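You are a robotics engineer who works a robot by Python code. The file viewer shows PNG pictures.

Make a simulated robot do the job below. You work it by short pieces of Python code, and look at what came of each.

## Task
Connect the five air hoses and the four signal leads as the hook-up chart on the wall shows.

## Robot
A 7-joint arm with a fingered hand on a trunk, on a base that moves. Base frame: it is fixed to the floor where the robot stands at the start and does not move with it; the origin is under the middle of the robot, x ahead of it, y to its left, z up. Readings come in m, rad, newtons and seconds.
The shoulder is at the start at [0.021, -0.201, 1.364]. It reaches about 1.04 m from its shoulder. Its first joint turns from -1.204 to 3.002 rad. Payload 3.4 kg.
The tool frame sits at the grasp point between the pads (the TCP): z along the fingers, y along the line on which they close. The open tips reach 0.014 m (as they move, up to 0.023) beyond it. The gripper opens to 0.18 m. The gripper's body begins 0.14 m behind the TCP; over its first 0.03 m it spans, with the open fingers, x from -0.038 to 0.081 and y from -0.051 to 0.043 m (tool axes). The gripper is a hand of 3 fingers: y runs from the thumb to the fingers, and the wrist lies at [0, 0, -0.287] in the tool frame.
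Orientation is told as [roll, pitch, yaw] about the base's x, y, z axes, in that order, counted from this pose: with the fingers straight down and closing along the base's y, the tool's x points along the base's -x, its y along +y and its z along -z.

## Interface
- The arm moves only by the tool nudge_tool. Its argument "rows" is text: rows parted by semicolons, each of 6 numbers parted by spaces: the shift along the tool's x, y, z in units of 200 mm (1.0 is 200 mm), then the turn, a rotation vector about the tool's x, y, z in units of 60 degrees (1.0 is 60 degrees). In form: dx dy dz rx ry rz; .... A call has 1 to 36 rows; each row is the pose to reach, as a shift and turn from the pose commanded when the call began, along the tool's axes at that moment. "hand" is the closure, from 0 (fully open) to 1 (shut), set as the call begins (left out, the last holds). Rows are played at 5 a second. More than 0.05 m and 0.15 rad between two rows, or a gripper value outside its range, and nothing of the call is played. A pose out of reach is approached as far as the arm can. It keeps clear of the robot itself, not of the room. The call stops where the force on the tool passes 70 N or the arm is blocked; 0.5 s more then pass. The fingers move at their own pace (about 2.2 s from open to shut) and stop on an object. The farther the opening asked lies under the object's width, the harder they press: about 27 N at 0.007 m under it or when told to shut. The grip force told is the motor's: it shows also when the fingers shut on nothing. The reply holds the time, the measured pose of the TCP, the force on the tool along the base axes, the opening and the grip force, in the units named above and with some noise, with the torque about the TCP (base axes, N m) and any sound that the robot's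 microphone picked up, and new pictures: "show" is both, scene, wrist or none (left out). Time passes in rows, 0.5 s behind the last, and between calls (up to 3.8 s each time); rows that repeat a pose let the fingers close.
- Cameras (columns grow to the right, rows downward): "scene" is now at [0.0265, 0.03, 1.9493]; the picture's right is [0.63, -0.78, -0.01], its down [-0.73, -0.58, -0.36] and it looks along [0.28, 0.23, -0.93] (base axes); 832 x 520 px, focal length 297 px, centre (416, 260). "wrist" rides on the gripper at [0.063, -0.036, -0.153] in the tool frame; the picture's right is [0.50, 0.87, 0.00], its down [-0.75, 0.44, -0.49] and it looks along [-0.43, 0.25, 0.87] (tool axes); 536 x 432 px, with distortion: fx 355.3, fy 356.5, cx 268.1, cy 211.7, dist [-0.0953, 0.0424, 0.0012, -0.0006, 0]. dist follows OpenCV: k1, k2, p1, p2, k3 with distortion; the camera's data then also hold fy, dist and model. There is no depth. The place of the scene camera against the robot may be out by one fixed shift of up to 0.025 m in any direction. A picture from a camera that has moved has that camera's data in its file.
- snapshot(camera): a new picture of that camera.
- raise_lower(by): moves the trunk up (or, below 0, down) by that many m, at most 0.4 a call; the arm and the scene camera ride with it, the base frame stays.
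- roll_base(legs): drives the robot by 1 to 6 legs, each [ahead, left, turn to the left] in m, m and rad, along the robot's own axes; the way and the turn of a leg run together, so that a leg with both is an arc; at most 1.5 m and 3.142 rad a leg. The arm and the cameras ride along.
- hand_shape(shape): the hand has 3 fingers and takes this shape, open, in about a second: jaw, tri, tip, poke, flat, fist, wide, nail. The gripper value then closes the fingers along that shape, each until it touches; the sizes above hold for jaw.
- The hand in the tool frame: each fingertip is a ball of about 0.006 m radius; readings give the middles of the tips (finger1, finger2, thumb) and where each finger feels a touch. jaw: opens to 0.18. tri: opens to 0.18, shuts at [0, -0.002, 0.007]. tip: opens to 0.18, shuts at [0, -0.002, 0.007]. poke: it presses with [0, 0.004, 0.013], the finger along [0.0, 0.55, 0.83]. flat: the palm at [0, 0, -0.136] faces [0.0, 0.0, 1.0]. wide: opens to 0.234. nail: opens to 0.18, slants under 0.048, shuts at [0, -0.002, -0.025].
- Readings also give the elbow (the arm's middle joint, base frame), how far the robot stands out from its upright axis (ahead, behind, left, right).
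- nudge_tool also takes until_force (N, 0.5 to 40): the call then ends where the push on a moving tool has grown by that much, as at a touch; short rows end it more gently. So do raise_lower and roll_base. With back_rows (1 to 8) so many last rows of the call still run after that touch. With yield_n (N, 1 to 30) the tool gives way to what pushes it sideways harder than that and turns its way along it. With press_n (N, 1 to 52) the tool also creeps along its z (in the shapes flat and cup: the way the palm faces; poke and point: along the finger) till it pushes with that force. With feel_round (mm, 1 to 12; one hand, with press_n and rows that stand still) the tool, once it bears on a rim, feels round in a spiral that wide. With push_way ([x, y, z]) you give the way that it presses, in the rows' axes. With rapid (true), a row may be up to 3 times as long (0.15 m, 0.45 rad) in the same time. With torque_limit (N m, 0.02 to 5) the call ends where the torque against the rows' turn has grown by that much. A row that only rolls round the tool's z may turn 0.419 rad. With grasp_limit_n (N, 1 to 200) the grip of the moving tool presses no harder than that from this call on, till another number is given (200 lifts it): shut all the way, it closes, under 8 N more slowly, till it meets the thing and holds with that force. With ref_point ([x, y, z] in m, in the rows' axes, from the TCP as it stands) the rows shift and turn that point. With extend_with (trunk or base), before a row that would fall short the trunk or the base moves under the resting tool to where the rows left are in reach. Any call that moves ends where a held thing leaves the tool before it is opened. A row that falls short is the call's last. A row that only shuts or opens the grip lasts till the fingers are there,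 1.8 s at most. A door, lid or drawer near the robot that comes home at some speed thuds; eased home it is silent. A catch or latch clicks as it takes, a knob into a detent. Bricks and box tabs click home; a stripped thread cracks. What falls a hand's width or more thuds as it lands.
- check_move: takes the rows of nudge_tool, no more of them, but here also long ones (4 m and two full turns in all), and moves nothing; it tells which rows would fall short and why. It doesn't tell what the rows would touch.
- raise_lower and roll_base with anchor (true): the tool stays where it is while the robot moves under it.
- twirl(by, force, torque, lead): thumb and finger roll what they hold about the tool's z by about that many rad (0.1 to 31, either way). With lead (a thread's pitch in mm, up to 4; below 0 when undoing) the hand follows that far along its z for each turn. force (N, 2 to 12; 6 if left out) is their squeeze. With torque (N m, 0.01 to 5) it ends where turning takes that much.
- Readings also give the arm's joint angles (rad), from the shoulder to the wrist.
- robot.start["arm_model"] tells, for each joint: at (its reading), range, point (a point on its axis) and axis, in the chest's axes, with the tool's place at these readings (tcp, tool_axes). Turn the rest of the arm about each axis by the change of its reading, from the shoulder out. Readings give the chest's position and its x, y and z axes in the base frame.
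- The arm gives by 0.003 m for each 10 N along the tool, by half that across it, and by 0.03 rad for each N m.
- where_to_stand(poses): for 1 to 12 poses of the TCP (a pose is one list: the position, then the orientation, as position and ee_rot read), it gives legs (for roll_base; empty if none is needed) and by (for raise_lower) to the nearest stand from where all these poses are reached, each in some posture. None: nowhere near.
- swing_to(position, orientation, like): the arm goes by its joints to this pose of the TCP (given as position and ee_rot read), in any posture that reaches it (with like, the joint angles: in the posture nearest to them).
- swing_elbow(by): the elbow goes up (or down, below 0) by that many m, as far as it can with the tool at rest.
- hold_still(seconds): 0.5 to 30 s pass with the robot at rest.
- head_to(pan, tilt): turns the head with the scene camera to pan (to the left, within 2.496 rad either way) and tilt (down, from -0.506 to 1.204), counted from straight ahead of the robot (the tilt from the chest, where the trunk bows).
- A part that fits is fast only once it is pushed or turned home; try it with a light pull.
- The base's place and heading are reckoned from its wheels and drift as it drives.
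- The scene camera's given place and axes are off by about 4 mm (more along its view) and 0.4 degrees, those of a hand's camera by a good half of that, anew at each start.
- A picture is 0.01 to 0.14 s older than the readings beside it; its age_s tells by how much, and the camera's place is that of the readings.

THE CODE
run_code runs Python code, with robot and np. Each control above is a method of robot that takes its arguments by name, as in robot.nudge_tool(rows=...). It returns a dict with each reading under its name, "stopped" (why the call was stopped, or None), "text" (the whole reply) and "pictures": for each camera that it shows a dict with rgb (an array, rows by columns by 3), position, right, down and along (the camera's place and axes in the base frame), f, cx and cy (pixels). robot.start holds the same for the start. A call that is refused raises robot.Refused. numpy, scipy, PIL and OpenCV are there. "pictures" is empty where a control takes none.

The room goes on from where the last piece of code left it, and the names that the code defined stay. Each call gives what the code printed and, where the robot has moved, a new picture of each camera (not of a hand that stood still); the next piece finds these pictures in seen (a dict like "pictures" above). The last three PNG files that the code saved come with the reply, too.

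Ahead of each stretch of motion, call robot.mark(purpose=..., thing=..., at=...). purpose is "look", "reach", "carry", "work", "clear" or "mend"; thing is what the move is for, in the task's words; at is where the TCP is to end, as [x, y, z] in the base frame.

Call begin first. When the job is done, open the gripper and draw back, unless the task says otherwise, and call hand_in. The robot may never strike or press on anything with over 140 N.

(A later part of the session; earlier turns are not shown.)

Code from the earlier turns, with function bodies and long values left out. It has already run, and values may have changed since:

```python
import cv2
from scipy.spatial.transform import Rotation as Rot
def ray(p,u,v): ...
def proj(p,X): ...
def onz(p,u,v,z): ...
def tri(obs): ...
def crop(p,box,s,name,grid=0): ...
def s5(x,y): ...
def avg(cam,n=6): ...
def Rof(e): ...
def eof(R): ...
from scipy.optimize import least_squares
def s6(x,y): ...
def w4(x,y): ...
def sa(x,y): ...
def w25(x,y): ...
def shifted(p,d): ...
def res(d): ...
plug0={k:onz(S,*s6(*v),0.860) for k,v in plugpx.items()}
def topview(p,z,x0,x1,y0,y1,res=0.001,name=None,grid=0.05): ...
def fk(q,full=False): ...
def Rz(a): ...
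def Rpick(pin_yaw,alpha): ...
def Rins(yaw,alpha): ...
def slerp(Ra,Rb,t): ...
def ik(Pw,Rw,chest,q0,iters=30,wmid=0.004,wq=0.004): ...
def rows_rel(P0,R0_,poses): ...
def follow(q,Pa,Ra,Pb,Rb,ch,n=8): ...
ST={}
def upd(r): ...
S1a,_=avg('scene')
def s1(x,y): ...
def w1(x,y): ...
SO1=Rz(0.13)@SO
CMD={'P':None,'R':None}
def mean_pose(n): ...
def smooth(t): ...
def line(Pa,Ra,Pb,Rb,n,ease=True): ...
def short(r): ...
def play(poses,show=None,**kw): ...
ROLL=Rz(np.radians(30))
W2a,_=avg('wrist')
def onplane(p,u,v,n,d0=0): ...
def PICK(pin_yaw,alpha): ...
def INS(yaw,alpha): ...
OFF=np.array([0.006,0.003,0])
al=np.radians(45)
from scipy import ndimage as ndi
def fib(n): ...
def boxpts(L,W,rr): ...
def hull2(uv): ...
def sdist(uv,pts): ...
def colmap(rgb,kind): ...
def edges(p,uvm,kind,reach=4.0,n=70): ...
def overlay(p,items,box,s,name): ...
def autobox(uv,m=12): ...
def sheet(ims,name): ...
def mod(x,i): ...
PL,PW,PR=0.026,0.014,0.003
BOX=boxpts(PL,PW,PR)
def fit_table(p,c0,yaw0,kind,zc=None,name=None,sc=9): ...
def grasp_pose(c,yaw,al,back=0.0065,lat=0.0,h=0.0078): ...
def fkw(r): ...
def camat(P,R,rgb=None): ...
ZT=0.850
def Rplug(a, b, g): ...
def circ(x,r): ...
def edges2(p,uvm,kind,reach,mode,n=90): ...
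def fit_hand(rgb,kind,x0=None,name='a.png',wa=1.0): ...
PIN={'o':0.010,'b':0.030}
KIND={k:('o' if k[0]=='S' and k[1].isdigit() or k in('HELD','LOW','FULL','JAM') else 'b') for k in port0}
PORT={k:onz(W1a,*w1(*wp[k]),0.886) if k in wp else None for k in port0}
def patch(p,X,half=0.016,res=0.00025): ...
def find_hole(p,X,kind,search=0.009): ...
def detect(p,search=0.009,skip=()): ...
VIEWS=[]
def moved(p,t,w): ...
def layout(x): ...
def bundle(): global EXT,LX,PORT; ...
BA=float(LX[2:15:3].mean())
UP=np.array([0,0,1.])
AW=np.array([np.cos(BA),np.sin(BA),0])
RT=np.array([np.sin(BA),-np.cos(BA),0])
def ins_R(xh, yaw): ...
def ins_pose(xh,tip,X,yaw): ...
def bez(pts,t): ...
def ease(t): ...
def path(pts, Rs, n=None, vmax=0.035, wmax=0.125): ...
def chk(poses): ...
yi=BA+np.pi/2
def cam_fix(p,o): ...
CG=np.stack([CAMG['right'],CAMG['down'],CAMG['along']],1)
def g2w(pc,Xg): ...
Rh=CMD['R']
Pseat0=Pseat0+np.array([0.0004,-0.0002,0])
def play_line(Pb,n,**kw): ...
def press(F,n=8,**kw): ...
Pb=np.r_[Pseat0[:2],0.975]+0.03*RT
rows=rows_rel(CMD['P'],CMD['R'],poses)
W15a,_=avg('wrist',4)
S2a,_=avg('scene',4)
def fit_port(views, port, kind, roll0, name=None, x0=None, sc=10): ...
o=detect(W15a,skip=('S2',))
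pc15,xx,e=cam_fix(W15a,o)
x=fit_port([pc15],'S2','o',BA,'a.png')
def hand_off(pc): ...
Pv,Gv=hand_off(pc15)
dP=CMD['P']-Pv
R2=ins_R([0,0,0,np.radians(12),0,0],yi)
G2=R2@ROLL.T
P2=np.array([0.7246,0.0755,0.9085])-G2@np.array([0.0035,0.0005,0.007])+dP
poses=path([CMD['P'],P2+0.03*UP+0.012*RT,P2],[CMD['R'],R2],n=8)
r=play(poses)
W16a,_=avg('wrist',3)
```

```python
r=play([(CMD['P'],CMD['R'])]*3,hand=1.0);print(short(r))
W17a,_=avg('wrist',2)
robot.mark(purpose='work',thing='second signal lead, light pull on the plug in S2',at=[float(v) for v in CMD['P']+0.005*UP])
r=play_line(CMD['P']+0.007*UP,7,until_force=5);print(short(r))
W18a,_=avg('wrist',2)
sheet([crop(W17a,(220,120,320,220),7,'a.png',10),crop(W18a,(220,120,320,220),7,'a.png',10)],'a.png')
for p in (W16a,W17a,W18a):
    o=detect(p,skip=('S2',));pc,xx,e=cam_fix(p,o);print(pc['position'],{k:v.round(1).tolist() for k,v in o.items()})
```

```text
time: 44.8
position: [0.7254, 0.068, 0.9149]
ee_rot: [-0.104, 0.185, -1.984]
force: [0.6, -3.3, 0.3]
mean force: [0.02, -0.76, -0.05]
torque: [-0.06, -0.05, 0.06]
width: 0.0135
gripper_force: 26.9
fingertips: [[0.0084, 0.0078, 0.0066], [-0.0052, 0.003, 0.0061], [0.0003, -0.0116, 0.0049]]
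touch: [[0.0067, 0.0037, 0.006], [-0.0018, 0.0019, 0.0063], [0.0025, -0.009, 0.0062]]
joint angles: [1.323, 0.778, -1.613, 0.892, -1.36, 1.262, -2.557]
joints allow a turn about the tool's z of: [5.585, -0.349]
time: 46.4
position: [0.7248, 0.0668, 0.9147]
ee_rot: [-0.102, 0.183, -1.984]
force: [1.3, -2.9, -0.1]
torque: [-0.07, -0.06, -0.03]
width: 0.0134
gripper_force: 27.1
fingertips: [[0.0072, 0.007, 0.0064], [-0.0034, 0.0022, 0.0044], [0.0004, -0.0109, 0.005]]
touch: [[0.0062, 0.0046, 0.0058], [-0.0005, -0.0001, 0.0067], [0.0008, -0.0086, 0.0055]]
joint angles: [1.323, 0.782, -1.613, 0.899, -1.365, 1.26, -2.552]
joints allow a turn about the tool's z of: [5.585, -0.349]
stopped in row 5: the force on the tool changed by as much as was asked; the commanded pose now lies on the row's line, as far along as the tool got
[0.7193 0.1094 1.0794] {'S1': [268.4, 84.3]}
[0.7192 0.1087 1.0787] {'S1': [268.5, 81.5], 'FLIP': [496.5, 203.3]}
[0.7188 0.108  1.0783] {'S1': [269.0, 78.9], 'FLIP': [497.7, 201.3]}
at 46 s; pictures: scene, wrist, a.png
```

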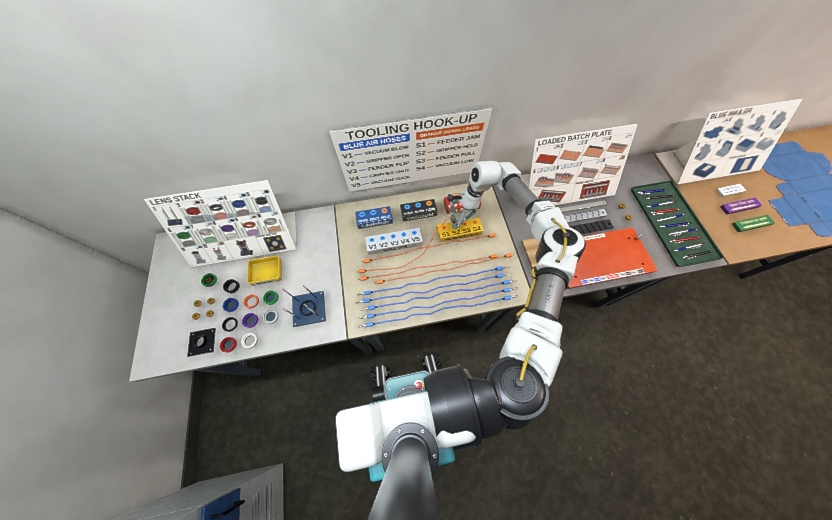

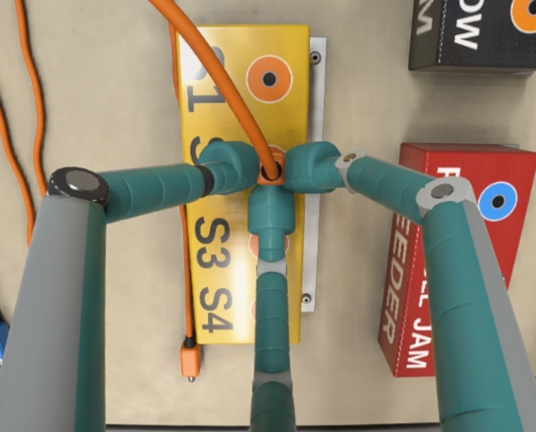

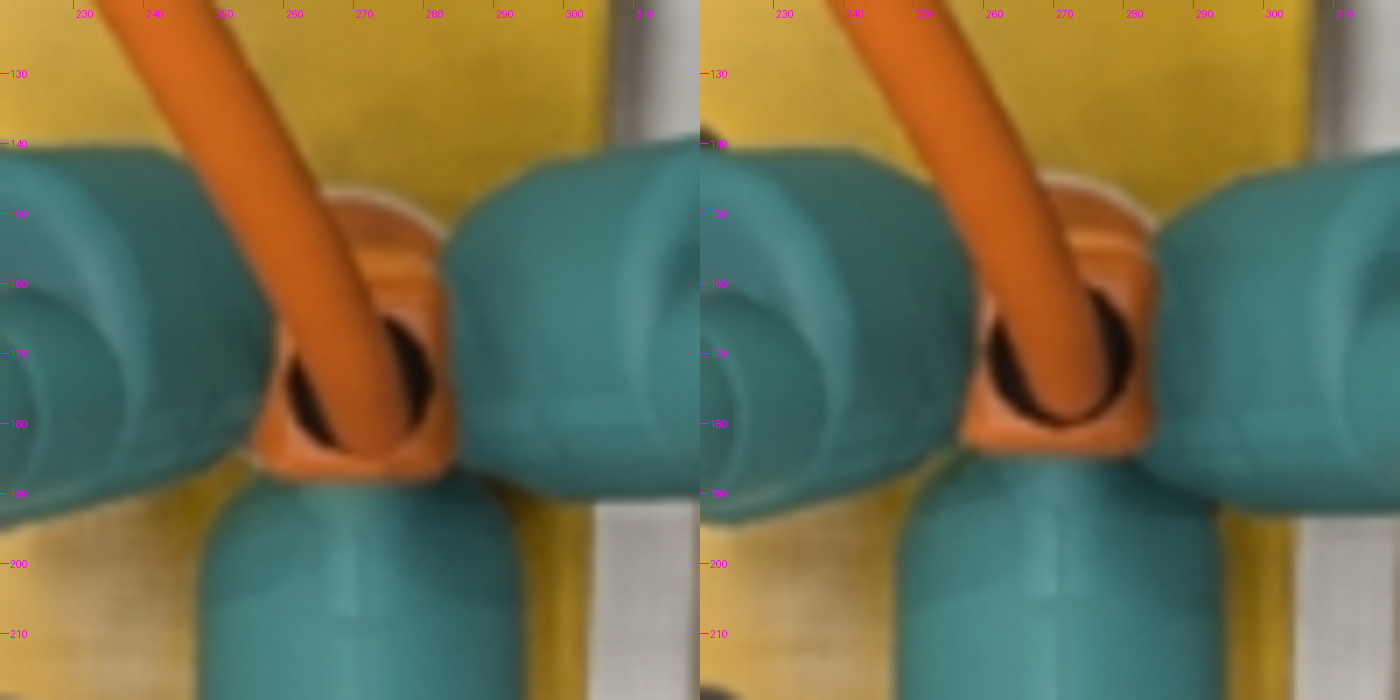

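```python
DONE=['S2']
def scene_fix(p):
    # correct the scene camera on the free ports that it sees
    p=shifted(p,SO1);S_=p
    for search in (0.016,0.006):
        o={}
        for k,X in PORT.items():
            if k in DONE: continue
            im,XX,YY,ok=patch(S_,X,search+0.014,0.0005)
            if KIND[k]=='b': cm=im[...,2]-im[...,0]; cm=cm-np.median(cm) if k not in('OPEN','SHUT') else im[...,1]-np.median(im[...,1])
            elif k[0]=='S': cm=np.median(im[...,1])-im[...,1]; continue
            else: cm=(im[...,0]+im[...,1]-2*im[...,2])-np.median(im[...,0]+im[...,1]-2*im[...,2])
            rr=np.hypot(XX,YY);ker=((rr<0.010)/ (rr<0.010).sum()-0.7*((rr>0.012)&(rr<0.016))/((rr>0.012)&(rr<0.016)).sum())
            sc=cv2.filter2D(cm,-1,ker);sc[rr>search]=-1e9;i,j=np.unravel_index(np.argmax(sc),sc.shape)
            if sc[i,j]>25: o[k]=proj(S_,X+[XX[i,j],YY[i,j],0])[0]
        if len(o)<2: return S_
        X=np.array([PORT[k] for k in o]);U=np.array(list(o.values()))
        s=least_squares(lambda x:np.r_[(proj(moved(p,x[:3],x[3:]),X)-U).ravel()/0.25,x[:3]/0.006,x[3:]/0.004],np.zeros(6),loss='cauchy' if search<0.01 else 'soft_l1',x_scale=1e-3)
        S_=moved(p,s.x[:3],s.x[3:])
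    S_['n']=len(o);S_['fix']=s.x
    return S_
def scene_plug(S_,c0,kind,search=0.02):
    im,XX,YY,ok=patch(S_,np.r_[c0[:2],ZT+0.009],search+0.02,0.0005)
    cm=np.clip((im[...,0]-im[...,1]-25) if kind=='o' else (im[...,2]-im[...,0]),0,None)
    sc=ndi.gaussian_filter(cm,9);sc[np.hypot(XX,YY)>search]=0;i,j=np.unravel_index(np.argmax(sc),sc.shape)
    m=ndi.gaussian_filter(cm,2)>0.62*cm[i-4:i+5,j-4:j+5].mean();m=ndi.binary_opening(m,iterations=5);lab,_=ndi.label(m);m=lab==lab[i,j]
    xy=np.stack([XX[m],YY[m]],1);mu=xy.mean(0);w,v=np.linalg.eigh(np.cov(xy.T))
    return np.r_[c0[:2]+mu,ZT+0.007],np.arctan(v[0,1]/v[1,1])*-1,np.sqrt(w*12)
S_=scene_fix(S1a);print(S_['n'],S_['fix'])
PLUG={}
for k in plug0:
    if k[-1]=='L':
        cs=scene_plug(S_,plug0[k]+OFF,k[0],0.012);cw=fit_table(W2a,cs[0],BA+np.pi/2,k[0]) if k in('o1L','o2L','o3L','o4L','b1L','b2L') else None
        print(k,cs,cw)
S_=scene_fix(S2a);print(S_['n'],S_['fix'])
for k in plug0:
    PLUG[k]=scene_plug(S_,plug0[k]+OFF,k[0],0.014) if k!='o2R' else None;print(k,PLUG[k])
```

```text
14 [-0.01   -0.0005  0.0043 -0.0009 -0.0002 -0.0014]
o1L (array([0.6061, 0.4452, 0.857 ]), np.float64(0.23057383489722755), array([0.0123, 0.0186])) (array([0.604 , 0.4412, 0.857 ]), np.float64(1.7376658991920237), 0.17266078539236673, 62)
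o2L (array([0.5625, 0.4536, 0.857 ]), np.float64(0.09419905097858575), array([0.0121, 0.0184])) (array([0.5607, 0.4503, 0.857 ]), np.float64(1.6867031887261832), 0.17220928606375097, 62)
o3L (array([0.5315, 0.4581, 0.857 ]), np.float64(0.1500900663534013), array([0.0112, 0.019 ])) (array([0.5288, 0.4544, 0.857 ]), np.float64(1.7027921667790866), 0.11865890827572656, 62)
o4L (array([0.512 , 0.3939, 0.857 ]), np.float64(0.12344757259113266), array([0.0112, 0.0184])) (array([0.5098, 0.3908, 0.857 ]), np.float64(1.7139179496202561), 0.09750996299883319, 62)
b1L (array([0.4698, 0.4435, 0.857 ]), np.float64(0.12776394408677844), array([0.0111, 0.0198])) (array([0.4681, 0.4399, 0.857 ]), np.float64(1.6817909571658474), 0.17550408574916787, 63)
b2L (array([0.4382, 0.4476, 0.857 ]), np.float64(0.10366950881749896), array([0.0112, 0.0204])) (array([0.4363, 0.4441, 0.857 ]), np.float64(1.6694034903195452), 0.17159731758901842, 64)
b3L (array([0.4088, 0.4281, 0.857 ]), np.float64(0.12635145911913423), array([0.0113, 0.02  ])) None
b4L (array([0.3771, 0.4322, 0.857 ]), np.float64(0.08681305275838565), array([0.0113, 0.0201])) None
b5L (array([0.3451, 0.4372, 0.857 ]), np.float64(0.08923666029582902), array([0.0113, 0.0211])) None
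14 [-0.0106 -0.0009  0.0053 -0.0002 -0.0001 -0.0019]
o1L (array([0.6061, 0.4455, 0.857 ]), np.float64(0.20759568840973042), array([0.0122, 0.0189]))
o2L (array([0.5633, 0.4656, 0.857 ]), np.float64(-0.042193406739252266), array([0.0112, 0.0184]))
o3L (array([0.531 , 0.4589, 0.857 ]), np.float64(0.15658680188153537), array([0.0114, 0.0194]))
o4L (array([0.512 , 0.3938, 0.857 ]), np.float64(0.08921271425570149), array([0.011 , 0.0187]))
b1L (array([0.4696, 0.4431, 0.857 ]), np.float64(0.10522354021479866), array([0.011, 0.019]))
b2L (array([0.438 , 0.4471, 0.857 ]), np.float64(0.09019696309851365), array([0.011 , 0.0192]))
b3L (array([0.4088, 0.4274, 0.857 ]), np.float64(0.045316902913560345), array([0.0112, 0.02  ]))
b4L (array([0.3766, 0.4328, 0.857 ]), np.float64(0.08047095698027848), array([0.0112, 0.0211]))
b5L (array([0.3449, 0.4372, 0.857 ]), np.float64(0.1253203351948449), array([0.011 , 0.0207]))
b5R (array([ 0.4074, -0.097 ,  0.857 ]), np.float64(0.1172135626355859), array([0.0104, 0.02  ]))
b4R (array([ 0.439 , -0.1014,  0.857 ]), np.float64(0.13819310265341017), array([0.0107, 0.0201]))
b3R (array([ 0.4711, -0.1058,  0.857 ]), np.float64(0.1735969844313221), array([0.0108, 0.021 ]))
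b2R (array([ 0.5003, -0.0865,  0.857 ]), np.float64(0.13111815669176108), array([0.011 , 0.0201]))
b1R (array([ 0.5318, -0.0901,  0.857 ]), np.float64(0.20626875396865005), array([0.0108, 0.0198]))
o4R (array([ 0.5862, -0.1379,  0.857 ]), np.float64(0.2797774899277967), array([0.0116, 0.0202]))
o3R (array([ 0.5844, -0.076 ,  0.857 ]), np.float64(0.2960597612316002), array([0.0147, 0.0208]))
o2R None
o1R (array([ 0.6833, -0.0858,  0.857 ]), np.float64(0.20741035666278987), array([0.0122, 0.0197]))
at 46 s; pictures: none, as the robot has not moved
```

```python
def hover_of(c,yaw,al):
    Pk,Rk=grasp_pose(c,yaw,al,back=0.0065,h=0.0088);d=np.array([np.cos(yaw),np.sin(yaw),0])
    return Pk+0.035*UP-0.012*d,Rk,Pk
def go(poses,**kw):
    t=chk(poses)
    if not t.startswith('every'): raise RuntimeError(t)
    return play(poses,**kw)
c=np.array([0.5618,0.463,0.857]);yaw=np.pi/2+0.02
Pa,Rk,Pk=hover_of(c,yaw,al)
P0=CMD['P'];R0c=CMD['R']
Rmid=INS(BA,0.0)@Rot.from_euler('y',0).as_matrix()
up=[(P0+s*0.075*UP+s*s*0.022*RT,R0c) for s in (0.02,0.15,0.45,0.8)]
poses=up+path([up[-1][0],P0+0.17*UP+0.04*RT-0.03*AW,np.array([0.58,0.25,1.06]),Pa+0.08*UP+0.04*RT,Pa],[R0c,Rmid,Rk],vmax=0.045,wmax=0.145)
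print(len(poses),chk(poses))
robot.mark(purpose='reach',thing='left plug of the second signal lead',at=[float(v) for v in Pk])
r=go(poses,hand=0.85);print(short(r));print(Pa)
Wa,_=avg('wrist',4)
o=detect(Wa,skip=DONE);pc,xx,e=cam_fix(Wa,o);print(list(o),xx,e)
print(fit_table(pc,c,yaw,'o',name='a.png',sc=7))
```

```text
35 every row is in reach
time: 54.7
position: [0.562, 0.4463, 0.9059]
ee_rot: [0.466, -0.661, 0.904]
force: [0.0, 0.4, 0.0]
torque: [0.03, 0.04, 0.06]
width: 0.0262
gripper_force: 0.0
fingertips: [[0.0185, 0.0095, 0.0079], [-0.0167, 0.01, 0.0065], [0.0008, -0.0192, 0.0069]]
joint angles: [1.082, 0.639, -1.597, 1.45, -1.243, 0.642, 1.066]
joints allow a turn about the tool's z of: [4.014, -4.014]
[0.5614 0.4452 0.9044]
[] [0. 0. 0. 0. 0. 0.] 0
(array([0.5623, 0.4654, 0.857 ]), np.float64(1.6190150670171104), 0.1218087055211754, 63)
at 55 s; pictures: scene, wrist, a.png
```

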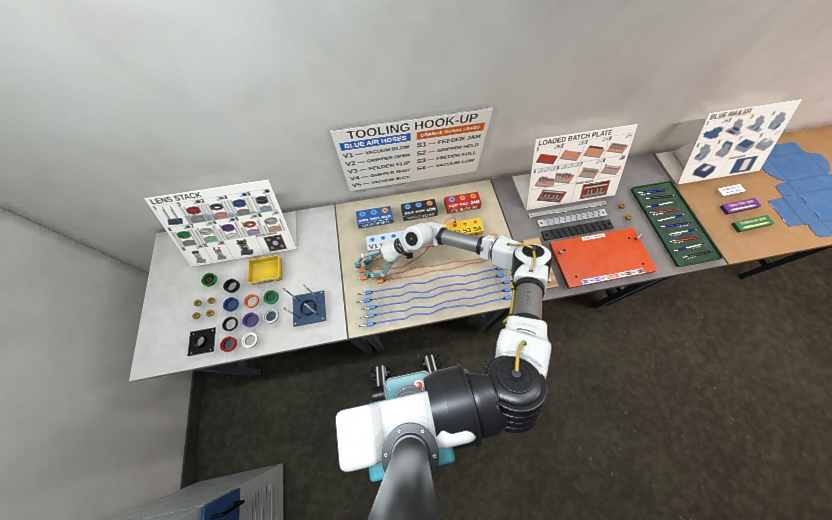

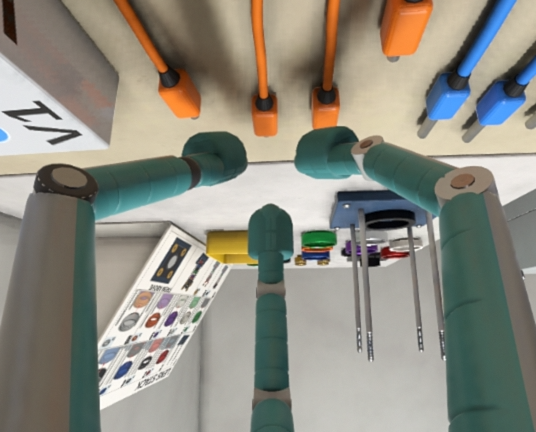

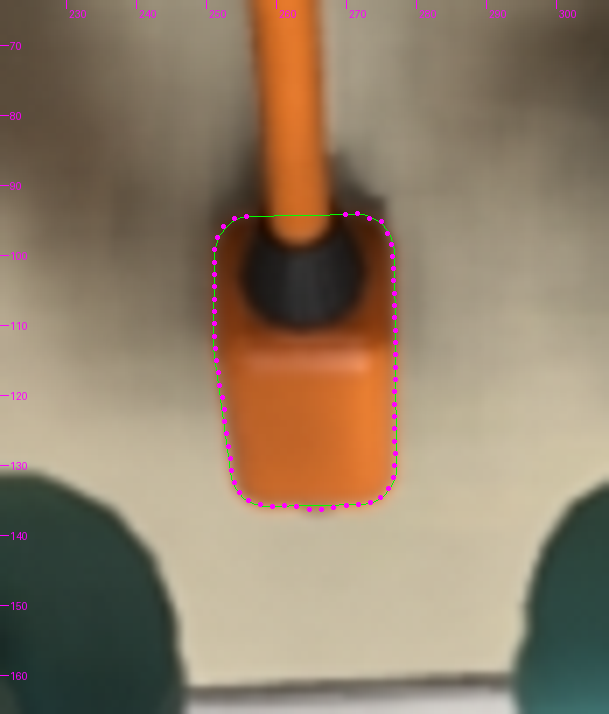

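```python
REAR_G=np.array([0.0146,0.0009,0.0034])
def look_plug(c,yaw,kind,name='a.png'):
    Wa,_=avg('wrist',4)
    o=detect(Wa,skip=DONE);pc,xx,e=cam_fix(Wa,o)
    # the commanded pose steadies the noisy camera reading
    pn=camat(CMD['P'],CMD['R']);Cm=np.stack([pn['right'],pn['down'],pn['along']],1);pn=moved(pn,Cm@EXT[:3],Cm@EXT[3:])
    if len(o)<2: pc['position']=0.5*(pc['position']+pn['position'])
    c1,y1,e,n=fit_table(pc,c,yaw,kind)
    c1,y1,e,n=fit_table(pc,c1,y1,kind,name=name,sc=7)
    print('plug',c1,round(y1,3),'res',round(e,2),n,'ports',list(o))
    return pc,c1,y1
def grasp_target(pc,c1,y1,al=np.radians(45),rear_g=REAR_G):
    Pv,Gv=hand_off(pc);d=np.array([np.cos(y1),np.sin(y1),0]);G=Rpick(y1,al)
    Pk=c1-d*PL/2-G@rear_g+(CMD['P']-Pv)
    return Pk,G@ROLL,d
def touch_down(Pk,Rk,d):
    P1=Pk+0.007*UP;P2=Pk-0.005*UP
    r=play(path([CMD['P'],P1+0.012*UP,P1],[CMD['R'],Rk],n=5))
    r=play_line(P2,6,until_force=2.5)
    print('touch z',ST['P'][2],'planned',Pk[2],r['stopped'] is not None,r.get('touch'))
    return r
pc,c1,y1=look_plug(c,yaw,'o')
Pk,Rk,d=grasp_target(pc,c1,y1);print(Pk)
def touch_down(Pk,Rk,d):
    P1=Pk+0.008*UP;P2=Pk-0.006*UP
    poses=path([CMD['P'],P1+0.012*UP,P1],[CMD['R'],Rk],n=6)+line(P1,Rk,P2,Rk,6,False)
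    r=play(poses,until_force=2.5)
    if r['stopped']: CMD['P'],CMD['R']=np.r_[Pk[:2],ST['P'][2]],Rk
    print('touch z',ST['P'][2],'planned',Pk[2],r['stopped'],r.get('touch'))
    return r
r=touch_down(Pk,Rk,d);print(short(r))
Wb,_=avg('wrist',3);print(fit_hand(Wb['rgb'],'o',np.r_[REAR_G,np.radians(45),0,0,0.0048],'b.png'))
```

```text
plug [0.5625 0.4645 0.857 ] 1.619 res 0.23 63 ports []
[0.5639 0.4583 0.8689]
touch z 0.8779 planned 0.8688581437538394 stopped in row 9: the force on the tool changed by as much as was asked; the commanded pose now lies on the row's line, as far along as the tool got [[0.0321, 0.0162, -0.0012], None, None]
time: 57.2
position: [0.564, 0.4582, 0.8779]
ee_rot: [0.463, -0.663, 0.93]
force: [0.2, -0.1, 1.7]
torque: [0.01, 0.02, -0.01]
width: 0.0272
gripper_force: 0.0
fingertips: [[0.0179, 0.0106, 0.0066], [-0.0167, 0.01, 0.0065], [0.0008, -0.0192, 0.0069]]
touch: [[0.0321, 0.0162, -0.0012], -, -]
joint angles: [1.031, 0.578, -1.581, 1.353, -1.213, 0.649, 0.969]
joints allow a turn about the tool's z of: [3.84, -4.014]
stopped in row 9: the force on the tool changed by as much as was asked; the commanded pose now lies on the row's line, as far along as the tool got
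(array([ 0.0156,  0.0019,  0.0091,  0.6187, -0.0036, -0.0027,  0.005 ]), array([-0.0053,  0.0018,  0.0384]), np.float64(0.0993719964245372), 69, 11)
at 57 s; pictures: scene, wrist, a.png, b.png
```

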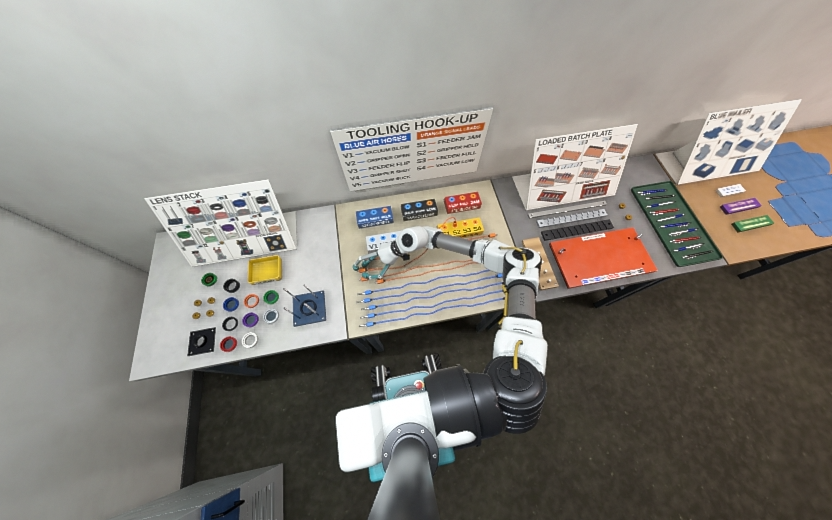

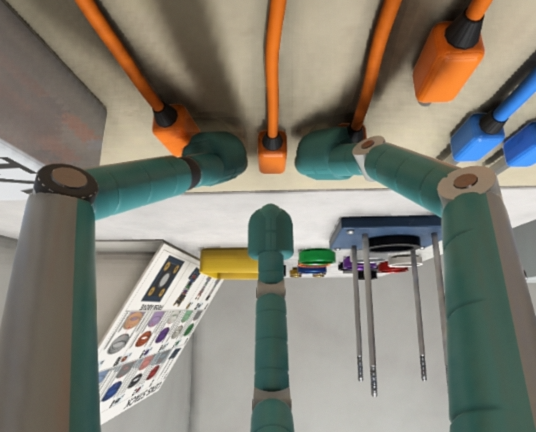

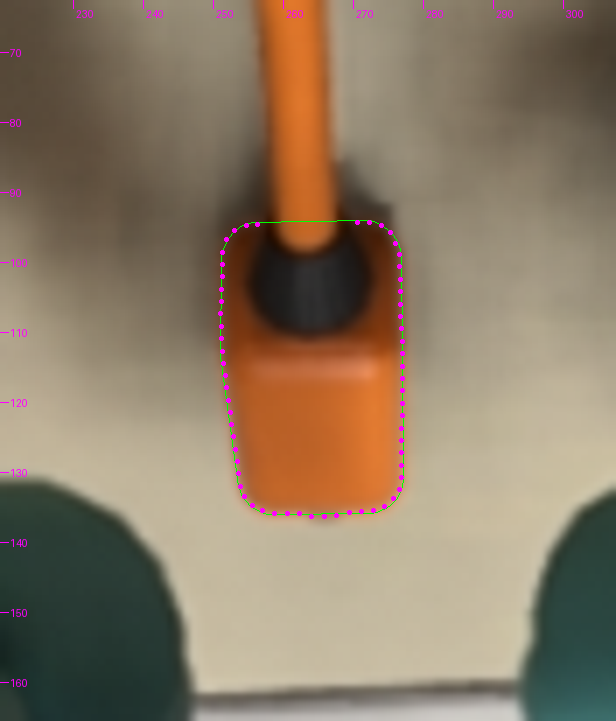

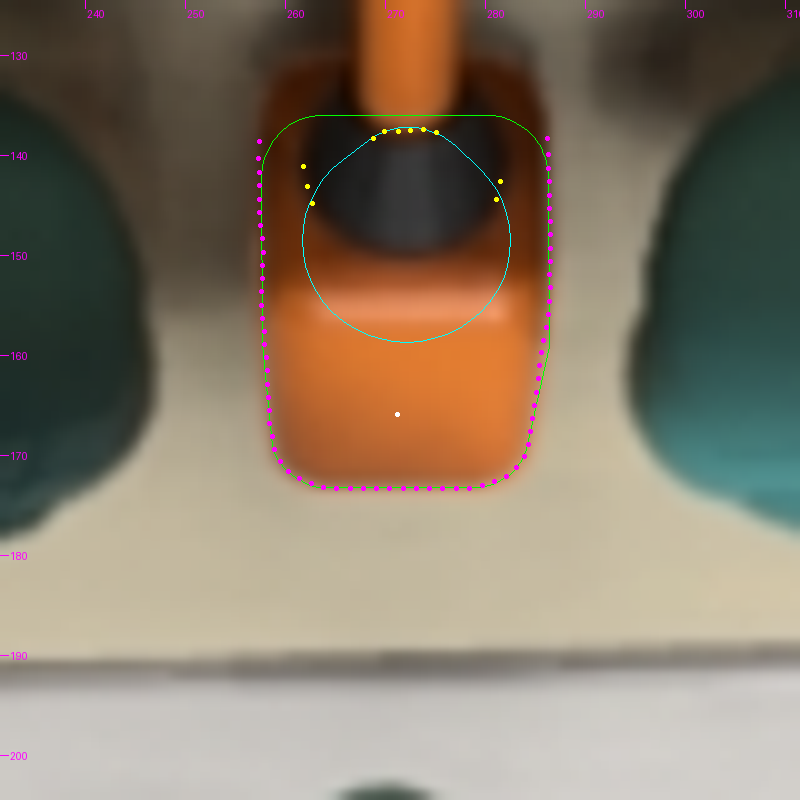

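```python
robot.mark(purpose='mend',thing='left plug of the second signal lead',at=[float(v) for v in Pk])
side=np.array([-d[1],d[0],0])
Pk2=Pk+0.0005*side   # plug stood 1 mm toward finger 1
prof=[(0.006,0.010),(0.014,0.009),(0.019,0.006),(0.018,0.003),(0.013,0.002),(0.008,0.0018),(0.003,0.0016),(0,0.001),(0,-0.001),(0,-0.003),(0,-0.005)]
poses=[(Pk2-b*d+h*UP,Rk) for b,h in prof]
r=play(poses,until_force=3);print(short(r))
Wb,_=avg('wrist',3);print(fit_hand(Wb['rgb'],'o',np.r_[REAR_G,np.radians(45),0,0,0.0048],'b.png'))
print(ST['P']-Pk2)
```

```text
time: 60.2
position: [0.5642, 0.4574, 0.8699]
ee_rot: [0.462, -0.666, 0.934]
force: [-0.4, -0.4, 2.0]
torque: [0.01, -0.01, -0.01]
width: 0.0265
gripper_force: 0.0
fingertips: [[0.0179, 0.0106, 0.0066], [-0.0167, 0.01, 0.0065], [0.0004, -0.0187, 0.0068]]
touch: [-, -, [0.0041, -0.0213, 0.0138]]
joint angles: [1.016, 0.572, -1.576, 1.339, -1.211, 0.646, 0.951]
joints allow a turn about the tool's z of: [3.84, -4.014]
stopped in row 11: the force on the tool changed by as much as was asked; the commanded pose now lies on the row's line, as far along as the tool got
(array([0.0134, 0.0016, 0.0049, 0.7841, 0.0004, 0.0054, 0.0049]), array([-0.0121,  0.0016,  0.0304]), np.float64(0.14705274440440474), 80, 32)
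[ 0.0008 -0.0009  0.001 ]
at 60 s; pictures: scene, wrist, b.png
```

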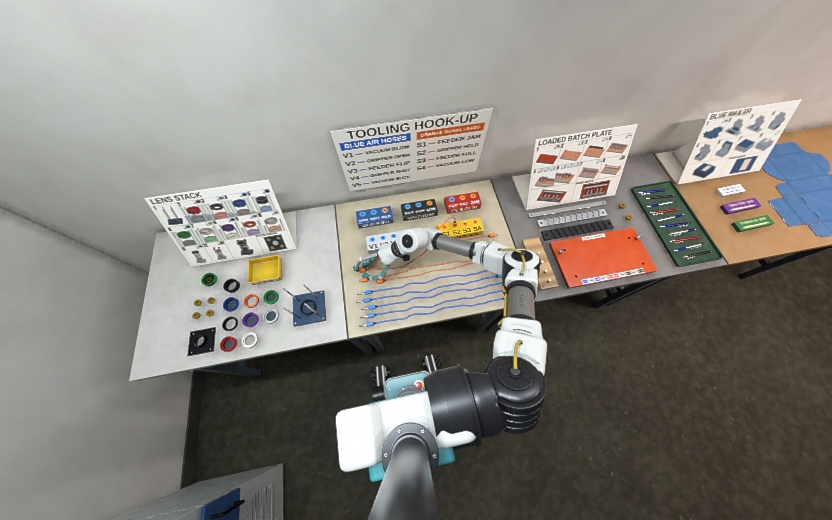

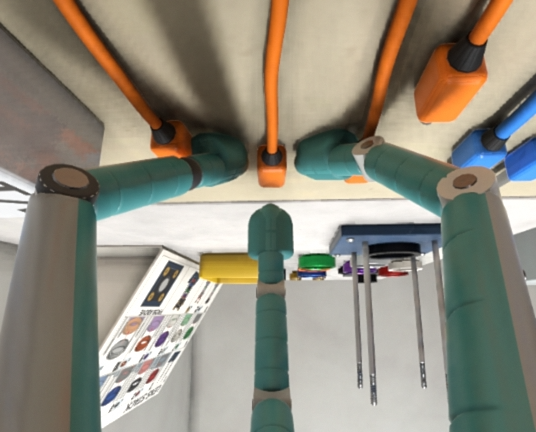

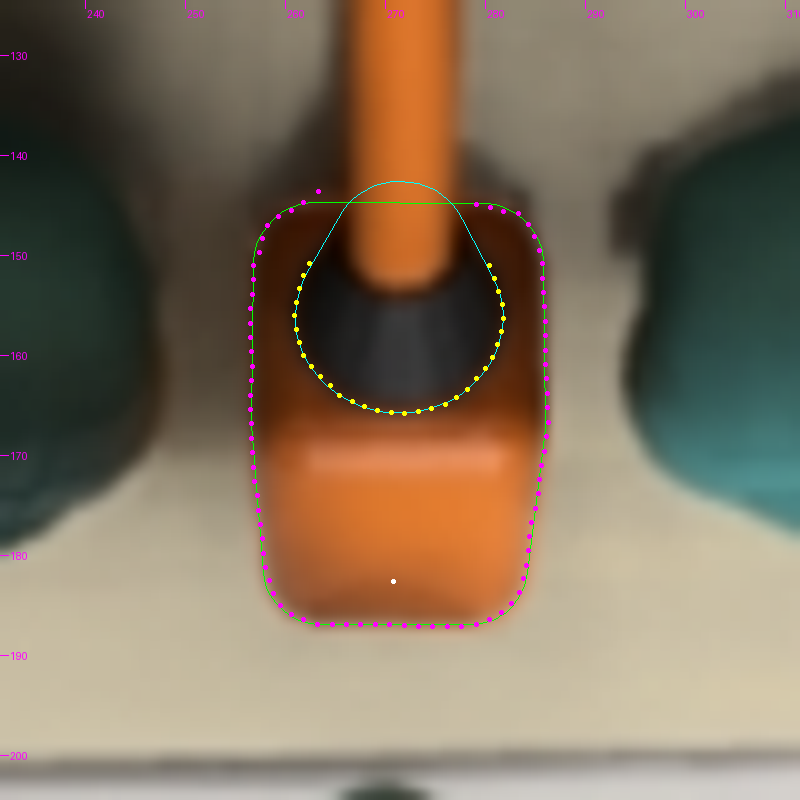

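```python
XH0=np.array([0.0128,0.0015,0.003,np.radians(25.2),0,0,0.0048])
def tip_of(xh,kind): return xh[:3]+Rplug(*xh[3:6])[:,0]*(PL+PIN[kind])
def shut():
    Pc=CMD['P']-0.001*UP
    r=play([(Pc,CMD['R'])]*3,hand=1.0)
    print('shut',r['width'],r['gripper_force'],r['fingertips'],r.get('touch'));return r
def hover_port(port,yi,side,xh=XH0):
    kind=KIND[port];dd=np.array([np.cos(yi),np.sin(yi),0]);lf=np.array([-dd[1],dd[0],0])
    tp=tip_of(xh,kind)
    Ph,Rh=ins_pose(xh,tp,PORT[port]+0.020*UP-0.021*dd+side*0.012*lf,yi)
    return Ph,Rh,ins_pose(xh,tp,PORT[port]-PIN[kind]*UP,yi)[0]
def look_port(port,x0=XH0):
    kind=KIND[port];Wa,_=avg('wrist',4)
    xh,tp,e,n1_,n2_=fit_hand(Wa['rgb'],kind,x0)
    o=detect(Wa,skip=DONE);pc,xx,ee=cam_fix(Wa,o)
    tw=g2w(pc,tp);ax=tw-g2w(pc,xh[:3]);ax/=np.linalg.norm(ax)
    print('in hand',xh[:3],np.degrees(xh[3:6]).round(1),'res',round(e,2),n1_,n2_,'| ports',list(o),xx,round(ee,2),'\n tip-port',tw-PORT[port],'axis',ax)
    return Wa,o,pc,xh,tp,tw,ax
CMD['P']=np.r_[Pk2[:2],0.8697]
robot.mark(purpose='reach',thing='left plug of the second signal lead',at=[float(v) for v in CMD['P']])
shut()
yi=BA-0.4
Ph,Rh,Pend=hover_port('HELD',yi,-1)
P0=CMD['P'];R0c=CMD['R']
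up=[(P0+h*UP-0.15*h*d,R0c) for h in (0.004,0.014,0.032)]
poses=up+path([up[-1][0],P0+0.28*UP+0.05*RT,Ph+0.30*UP-0.03*AW,Ph],[R0c,Rh],vmax=0.04,wmax=0.11)
print(len(poses),max(p[0][2] for p in poses))
robot.mark(purpose='carry',thing='second signal lead, plug to GRIPPER HELD',at=[float(v) for v in Pend])
r=go(poses);print(short(r))
Wa,o,pc,xh,tp,tw,ax=look_port('HELD')
```

```text
shut 0.0109 25.8 [[0.01, 0.0088, 0.0062], [-0.0064, 0.0041, 0.0057], [-0.0004, -0.0097, 0.0063]] [[0.0094, 0.0049, 0.007], [-0.0042, 0.0037, 0.0132], [0.0019, -0.0068, 0.0061]]
24 1.1303726712206186
time: 63.1
position: [0.5638, 0.4583, 0.8719]
ee_rot: [0.471, -0.665, 0.927]
force: [0.1, 0.2, 2.3]
torque: [0.0, 0.01, -0.03]
width: 0.0059
gripper_force: 10.4
fingertips: [[-0.0007, 0.0056, 0.0047], [-0.0043, -0.0015, 0.005], [0.0007, -0.0081, 0.0062]]
joint angles: [1.016, 0.574, -1.571, 1.34, -1.206, 0.648, 0.948]
joints allow a turn about the tool's z of: [3.84, -4.014]
stopped in row 2: the held thing left the tool; the commanded pose is now the measured one
in hand [-0.0003  0.0024  0.0443] [ 27.7  -1.2 -22.8] res 0.15 37 0 | ports [] [0. 0. 0. 0. 0. 0.] 0 
 tip-port [-0.2626  0.163  -0.0606] axis [-0.0238  0.9583 -0.2847]
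at 63 s; pictures: scene, wrist, a.png
```

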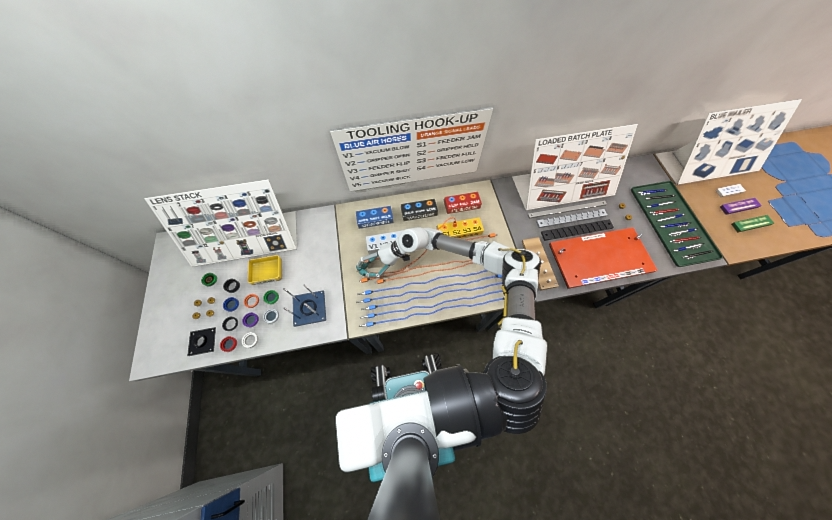

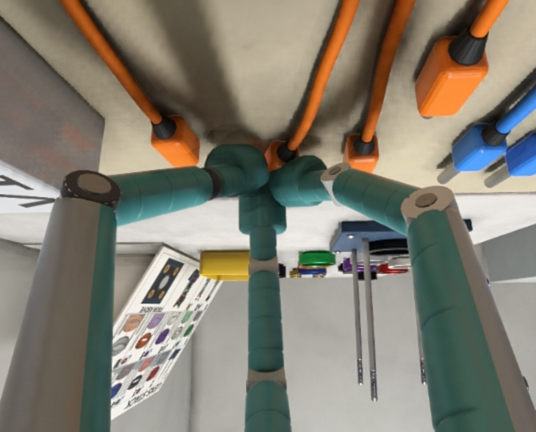

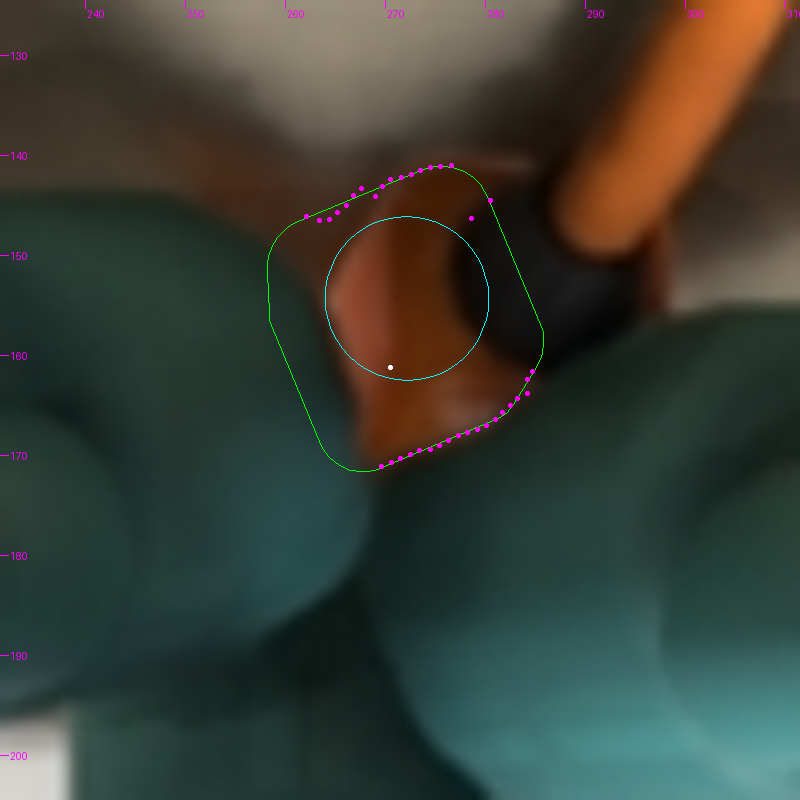

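```python
CMD['R']=Rk
robot.mark(purpose='mend',thing='left plug of the second signal lead, slipped out',at=[float(v) for v in CMD['P']+0.035*UP-0.012*d])
P0=CMD['P'].copy()
r=play([(P0+0.006*UP,Rk),(P0+0.014*UP-0.003*d,Rk)])
r=play([(P0+0.024*UP-0.008*d,Rk),(P0+0.032*UP-0.012*d,Rk)],hand=0.85);print(short(r))
pc,c1,y1=look_plug(c1+[0.002,0,0],y1-0.3,'o')
```

```text
time: 65.7
position: [0.5633, 0.4449, 0.9036]
ee_rot: [0.465, -0.66, 0.932]
force: [-0.5, -0.4, -0.3]
torque: [0.02, 0.02, 0.0]
width: 0.0261
gripper_force: 0.1
fingertips: [[0.0165, 0.0097, 0.0078], [-0.0172, 0.0095, 0.0071], [-0.0004, -0.0204, 0.007]]
joint angles: [1.072, 0.627, -1.576, 1.421, -1.225, 0.675, 1.019]
joints allow a turn about the tool's z of: [3.665, -4.014]
plug [0.5576 0.4664 0.857 ] 1.425 res 0.15 61 ports []
at 66 s; pictures: scene, wrist, a.png
```

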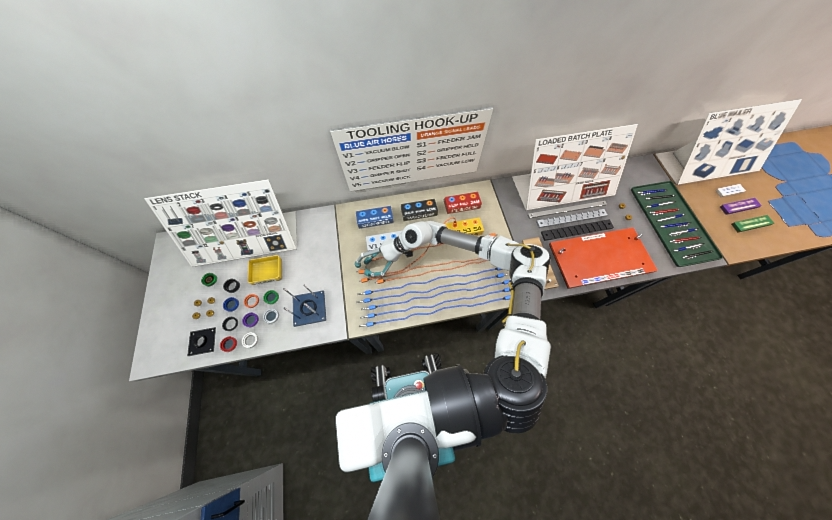

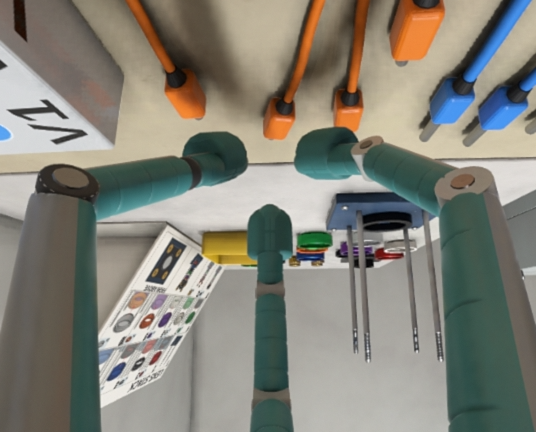

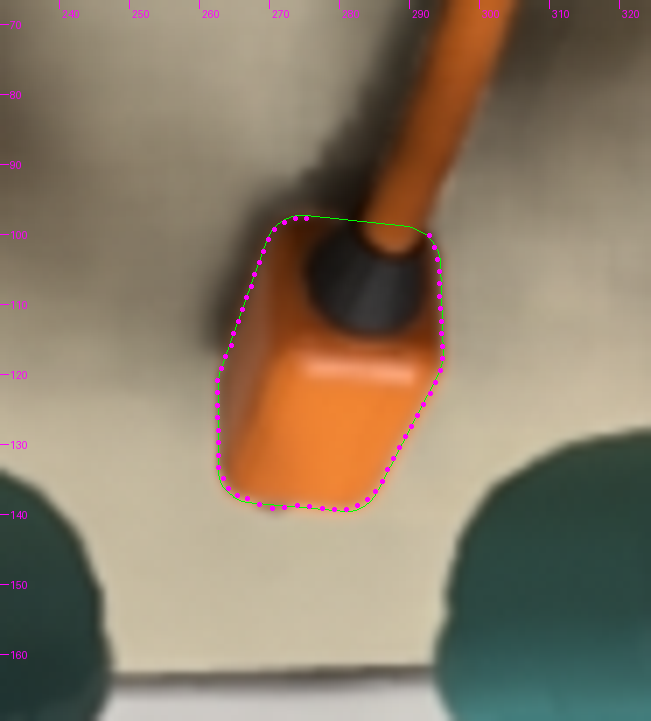

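```python
def come_in(Pk,Rk,d,backs=0.016):
    R0c=CMD['R'];P0=CMD['P']
    s=backs/0.016
    Pa=Pk-0.016*s*d+0.009*UP
    poses=line(P0,R0c,Pa,Rk,max(3,int(np.ceil(Rot.from_matrix(Rk@R0c.T).magnitude()/0.1))),False)
    poses+=[(Pk-b*s*d+h*UP,Rk) for b,h in [(0.0145,0.0045),(0.010,0.0025),(0.005,0.0018),(0,0.001),(0,-0.0012),(0,-0.0034),(0,-0.0056)]]
    r=play(poses,until_force=3)
    off=ST['P']-Pk
    if r['stopped']: CMD['P'],CMD['R']=np.r_[Pk[:2],ST['P'][2]],Rk
    print('stop',r['stopped'] and r['stopped'][:18],'of',len(poses),'off',off,r.get('touch'))
    return r,off
def peek(kind,name='b.png'):
    Wb,_=avg('wrist',3);x,tp,e,a_,b_=fit_hand(Wb['rgb'],kind,np.r_[REAR_G,np.radians(45),0,0,0.0048],name)
    print('before shut: rear',x[:3],np.degrees(x[3:6]).round(1),round(e,2),a_,b_);return x
REAR_G=np.array([0.0150,0.0012,0.0030])
Pk,Rk,d=grasp_target(pc,c1,y1,rear_g=REAR_G);print(Pk)
robot.mark(purpose='mend',thing='left plug of the second signal lead',at=[float(v) for v in Pk])
r,off=come_in(Pk,Rk,d,0.012)
x=peek('o')
if r['stopped'] and abs(off[2])<0.003 and np.linalg.norm(off[:2])<0.003 and abs(x[1]-0.0012)<0.0015:
    P0=CMD['P'].copy()
    r=play([(P0-h*UP,Rk) for h in (0.0015,0.0025,0.003,0.003,0.003)],hand=1.0,grasp_limit_n=7);print(short(r))
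    x=peek('o','c.png')
```

```text
[0.5583 0.4612 0.8694]
stop stopped in row 6:  of 10 off [ 0.     -0.0112  0.0071] [[0.0318, 0.0176, -0.001], None, None]
before shut: rear [0.0113 0.0021 0.0181] [45.2 -1.2 -1.9] 0.11 80 33
at 68 s; pictures: scene, wrist, b.png
```

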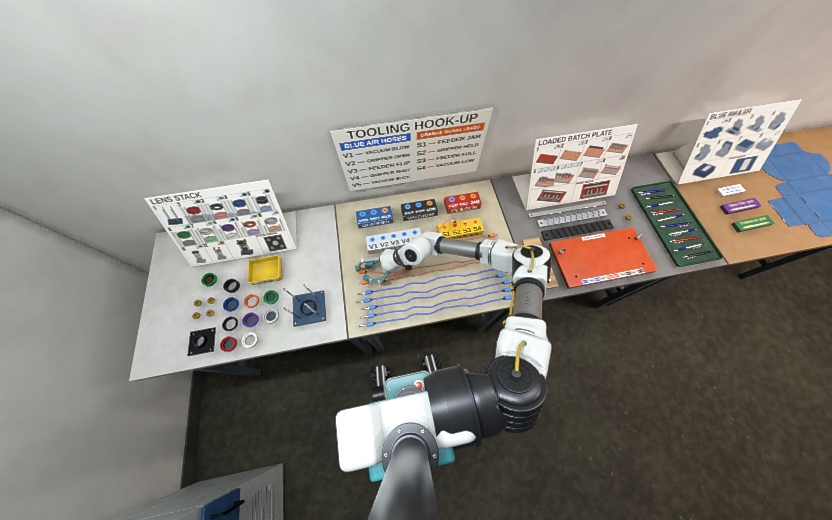

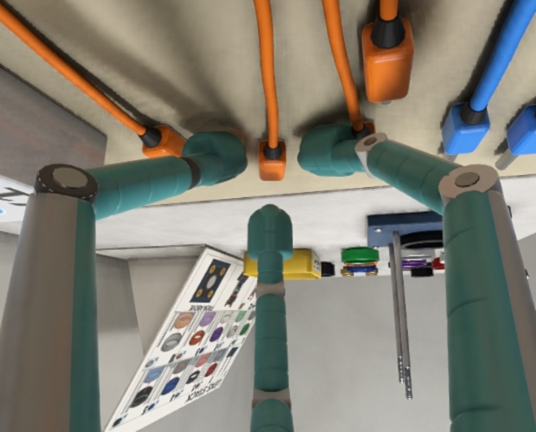

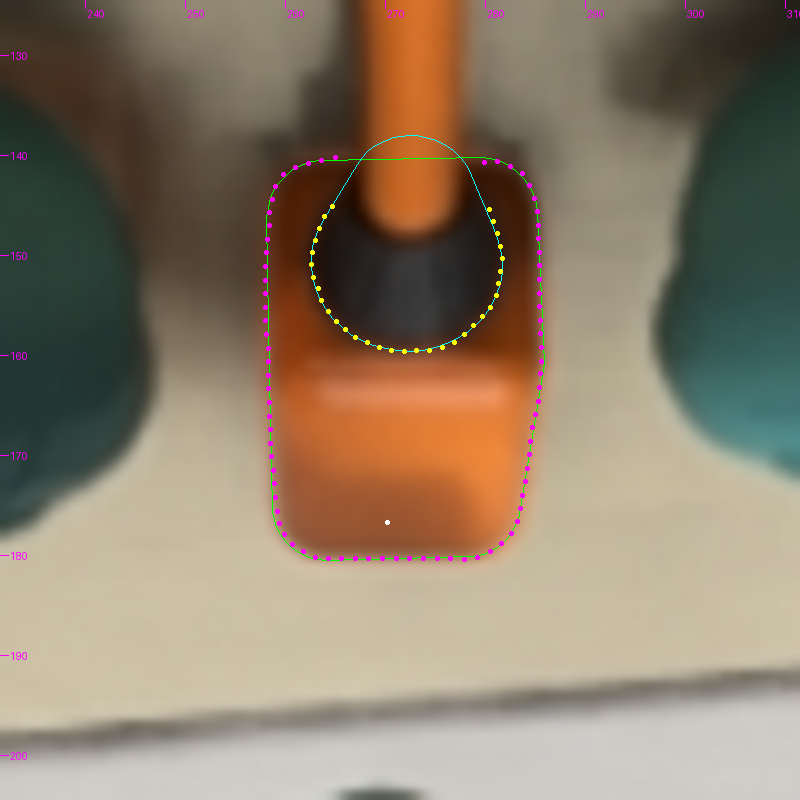

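```python
cn,yn,e,n=fit_table(pc,onz(pc,348,108,0.857),1.65,'o',name='a.png',sc=6);print(cn,yn,e,n)
dn=np.array([np.cos(yn),np.sin(yn),0]);side=np.array([-d[1],d[0],0])
for s_ in(-1,1): q=cn+s_*dn*PL/2-Pk;print('along',q@d,'lat',q@side)
print(short(r))
```

```text
[0.5205 0.4558 0.857 ] 1.736233921955153 0.19639316636926196 47
along -0.02324895823016767 lat 0.03261190180246007
along 0.0014996224844197664 lat 0.040581076955106134
time: 67.8
position: [0.5583, 0.45, 0.8765]
ee_rot: [0.466, -0.661, 0.738]
force: [0.5, 0.4, 0.0]
torque: [0.03, -0.01, -0.03]
width: 0.027
gripper_force: 0.1
fingertips: [[0.0182, 0.0095, 0.0064], [-0.0172, 0.0095, 0.0071], [-0.0004, -0.0204, 0.007]]
touch: [[0.0318, 0.0176, -0.001], -, -]
joint angles: [1.082, 0.641, -1.676, 1.501, -1.426, 0.461, 1.361]
joints allow a turn about the tool's z of: [5.236, -4.363]
stopped in row 6: the force on the tool changed by as much as was asked; the commanded pose now lies on the row's line, as far along as the tool got
at 68 s; pictures: a.png
```

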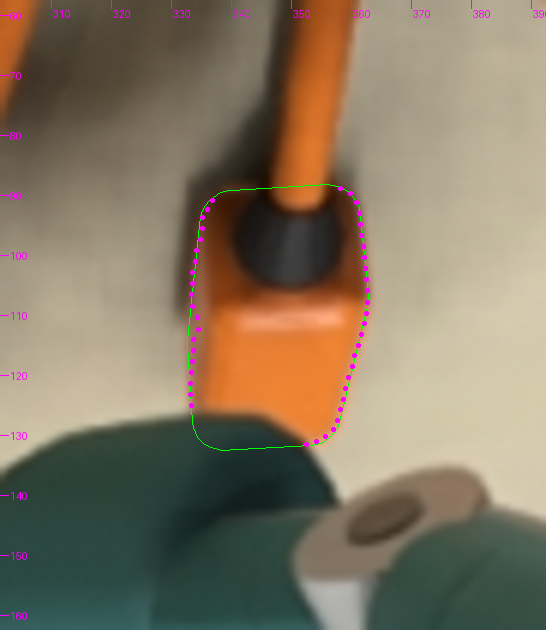

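```python
CMD['P']=Pk-0.0112*d+0.0071*UP
Pk=Pk+0.0005*side
prof=[(0.018,0.0085),(0.025,0.007),(0.026,0.0035),(0.021,0.002),(0.014,0.0018),(0.007,0.0016),(0.002,0.0014),(0,0.0005),(0,-0.0015),(0,-0.0035),(0,-0.0055)]
r=play([(Pk-b*d+h*UP,Rk) for b,h in prof],until_force=3);off=ST['P']-Pk;print(r['stopped'],off,r.get('touch'))
x=peek('o')
def shut_soft(F=7):
    P0=CMD['P'].copy();R_=CMD['R']
    r=play([(P0-h*UP,R_) for h in (0.0015,0.0025,0.003,0.003,0.003)],hand=1.0,grasp_limit_n=F)
    print('shut',r['force'],r['width'],r['gripper_force'],'\n tips',np.array(r['fingertips'])@ROLL.T,'\n touch',[None if t is None else (ROLL@t).round(4) for t in r.get('touch',[])]);return r
if r['stopped'] and abs(off[2])<0.003 and np.linalg.norm(off[:2])<0.003 and abs(x[1]-0.0012)<0.0015:
    CMD['P'],CMD['R']=np.r_[Pk[:2],ST['P'][2]],Rk
    r=shut_soft()
    x=peek('o','c.png')
```

```text
stopped in row 11: the force on the tool changed by as much as was asked; the commanded pose now lies on the row's line, as far along as the tool got [0.0019 0.0003 0.0016] [None, None, [0.0043, -0.0206, 0.0138]]
before shut: rear [0.0149 0.0033 0.003 ] [44.7 -0.6 -0.3] 0.09 80 34
at 71 s; pictures: scene, wrist, b.png
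```

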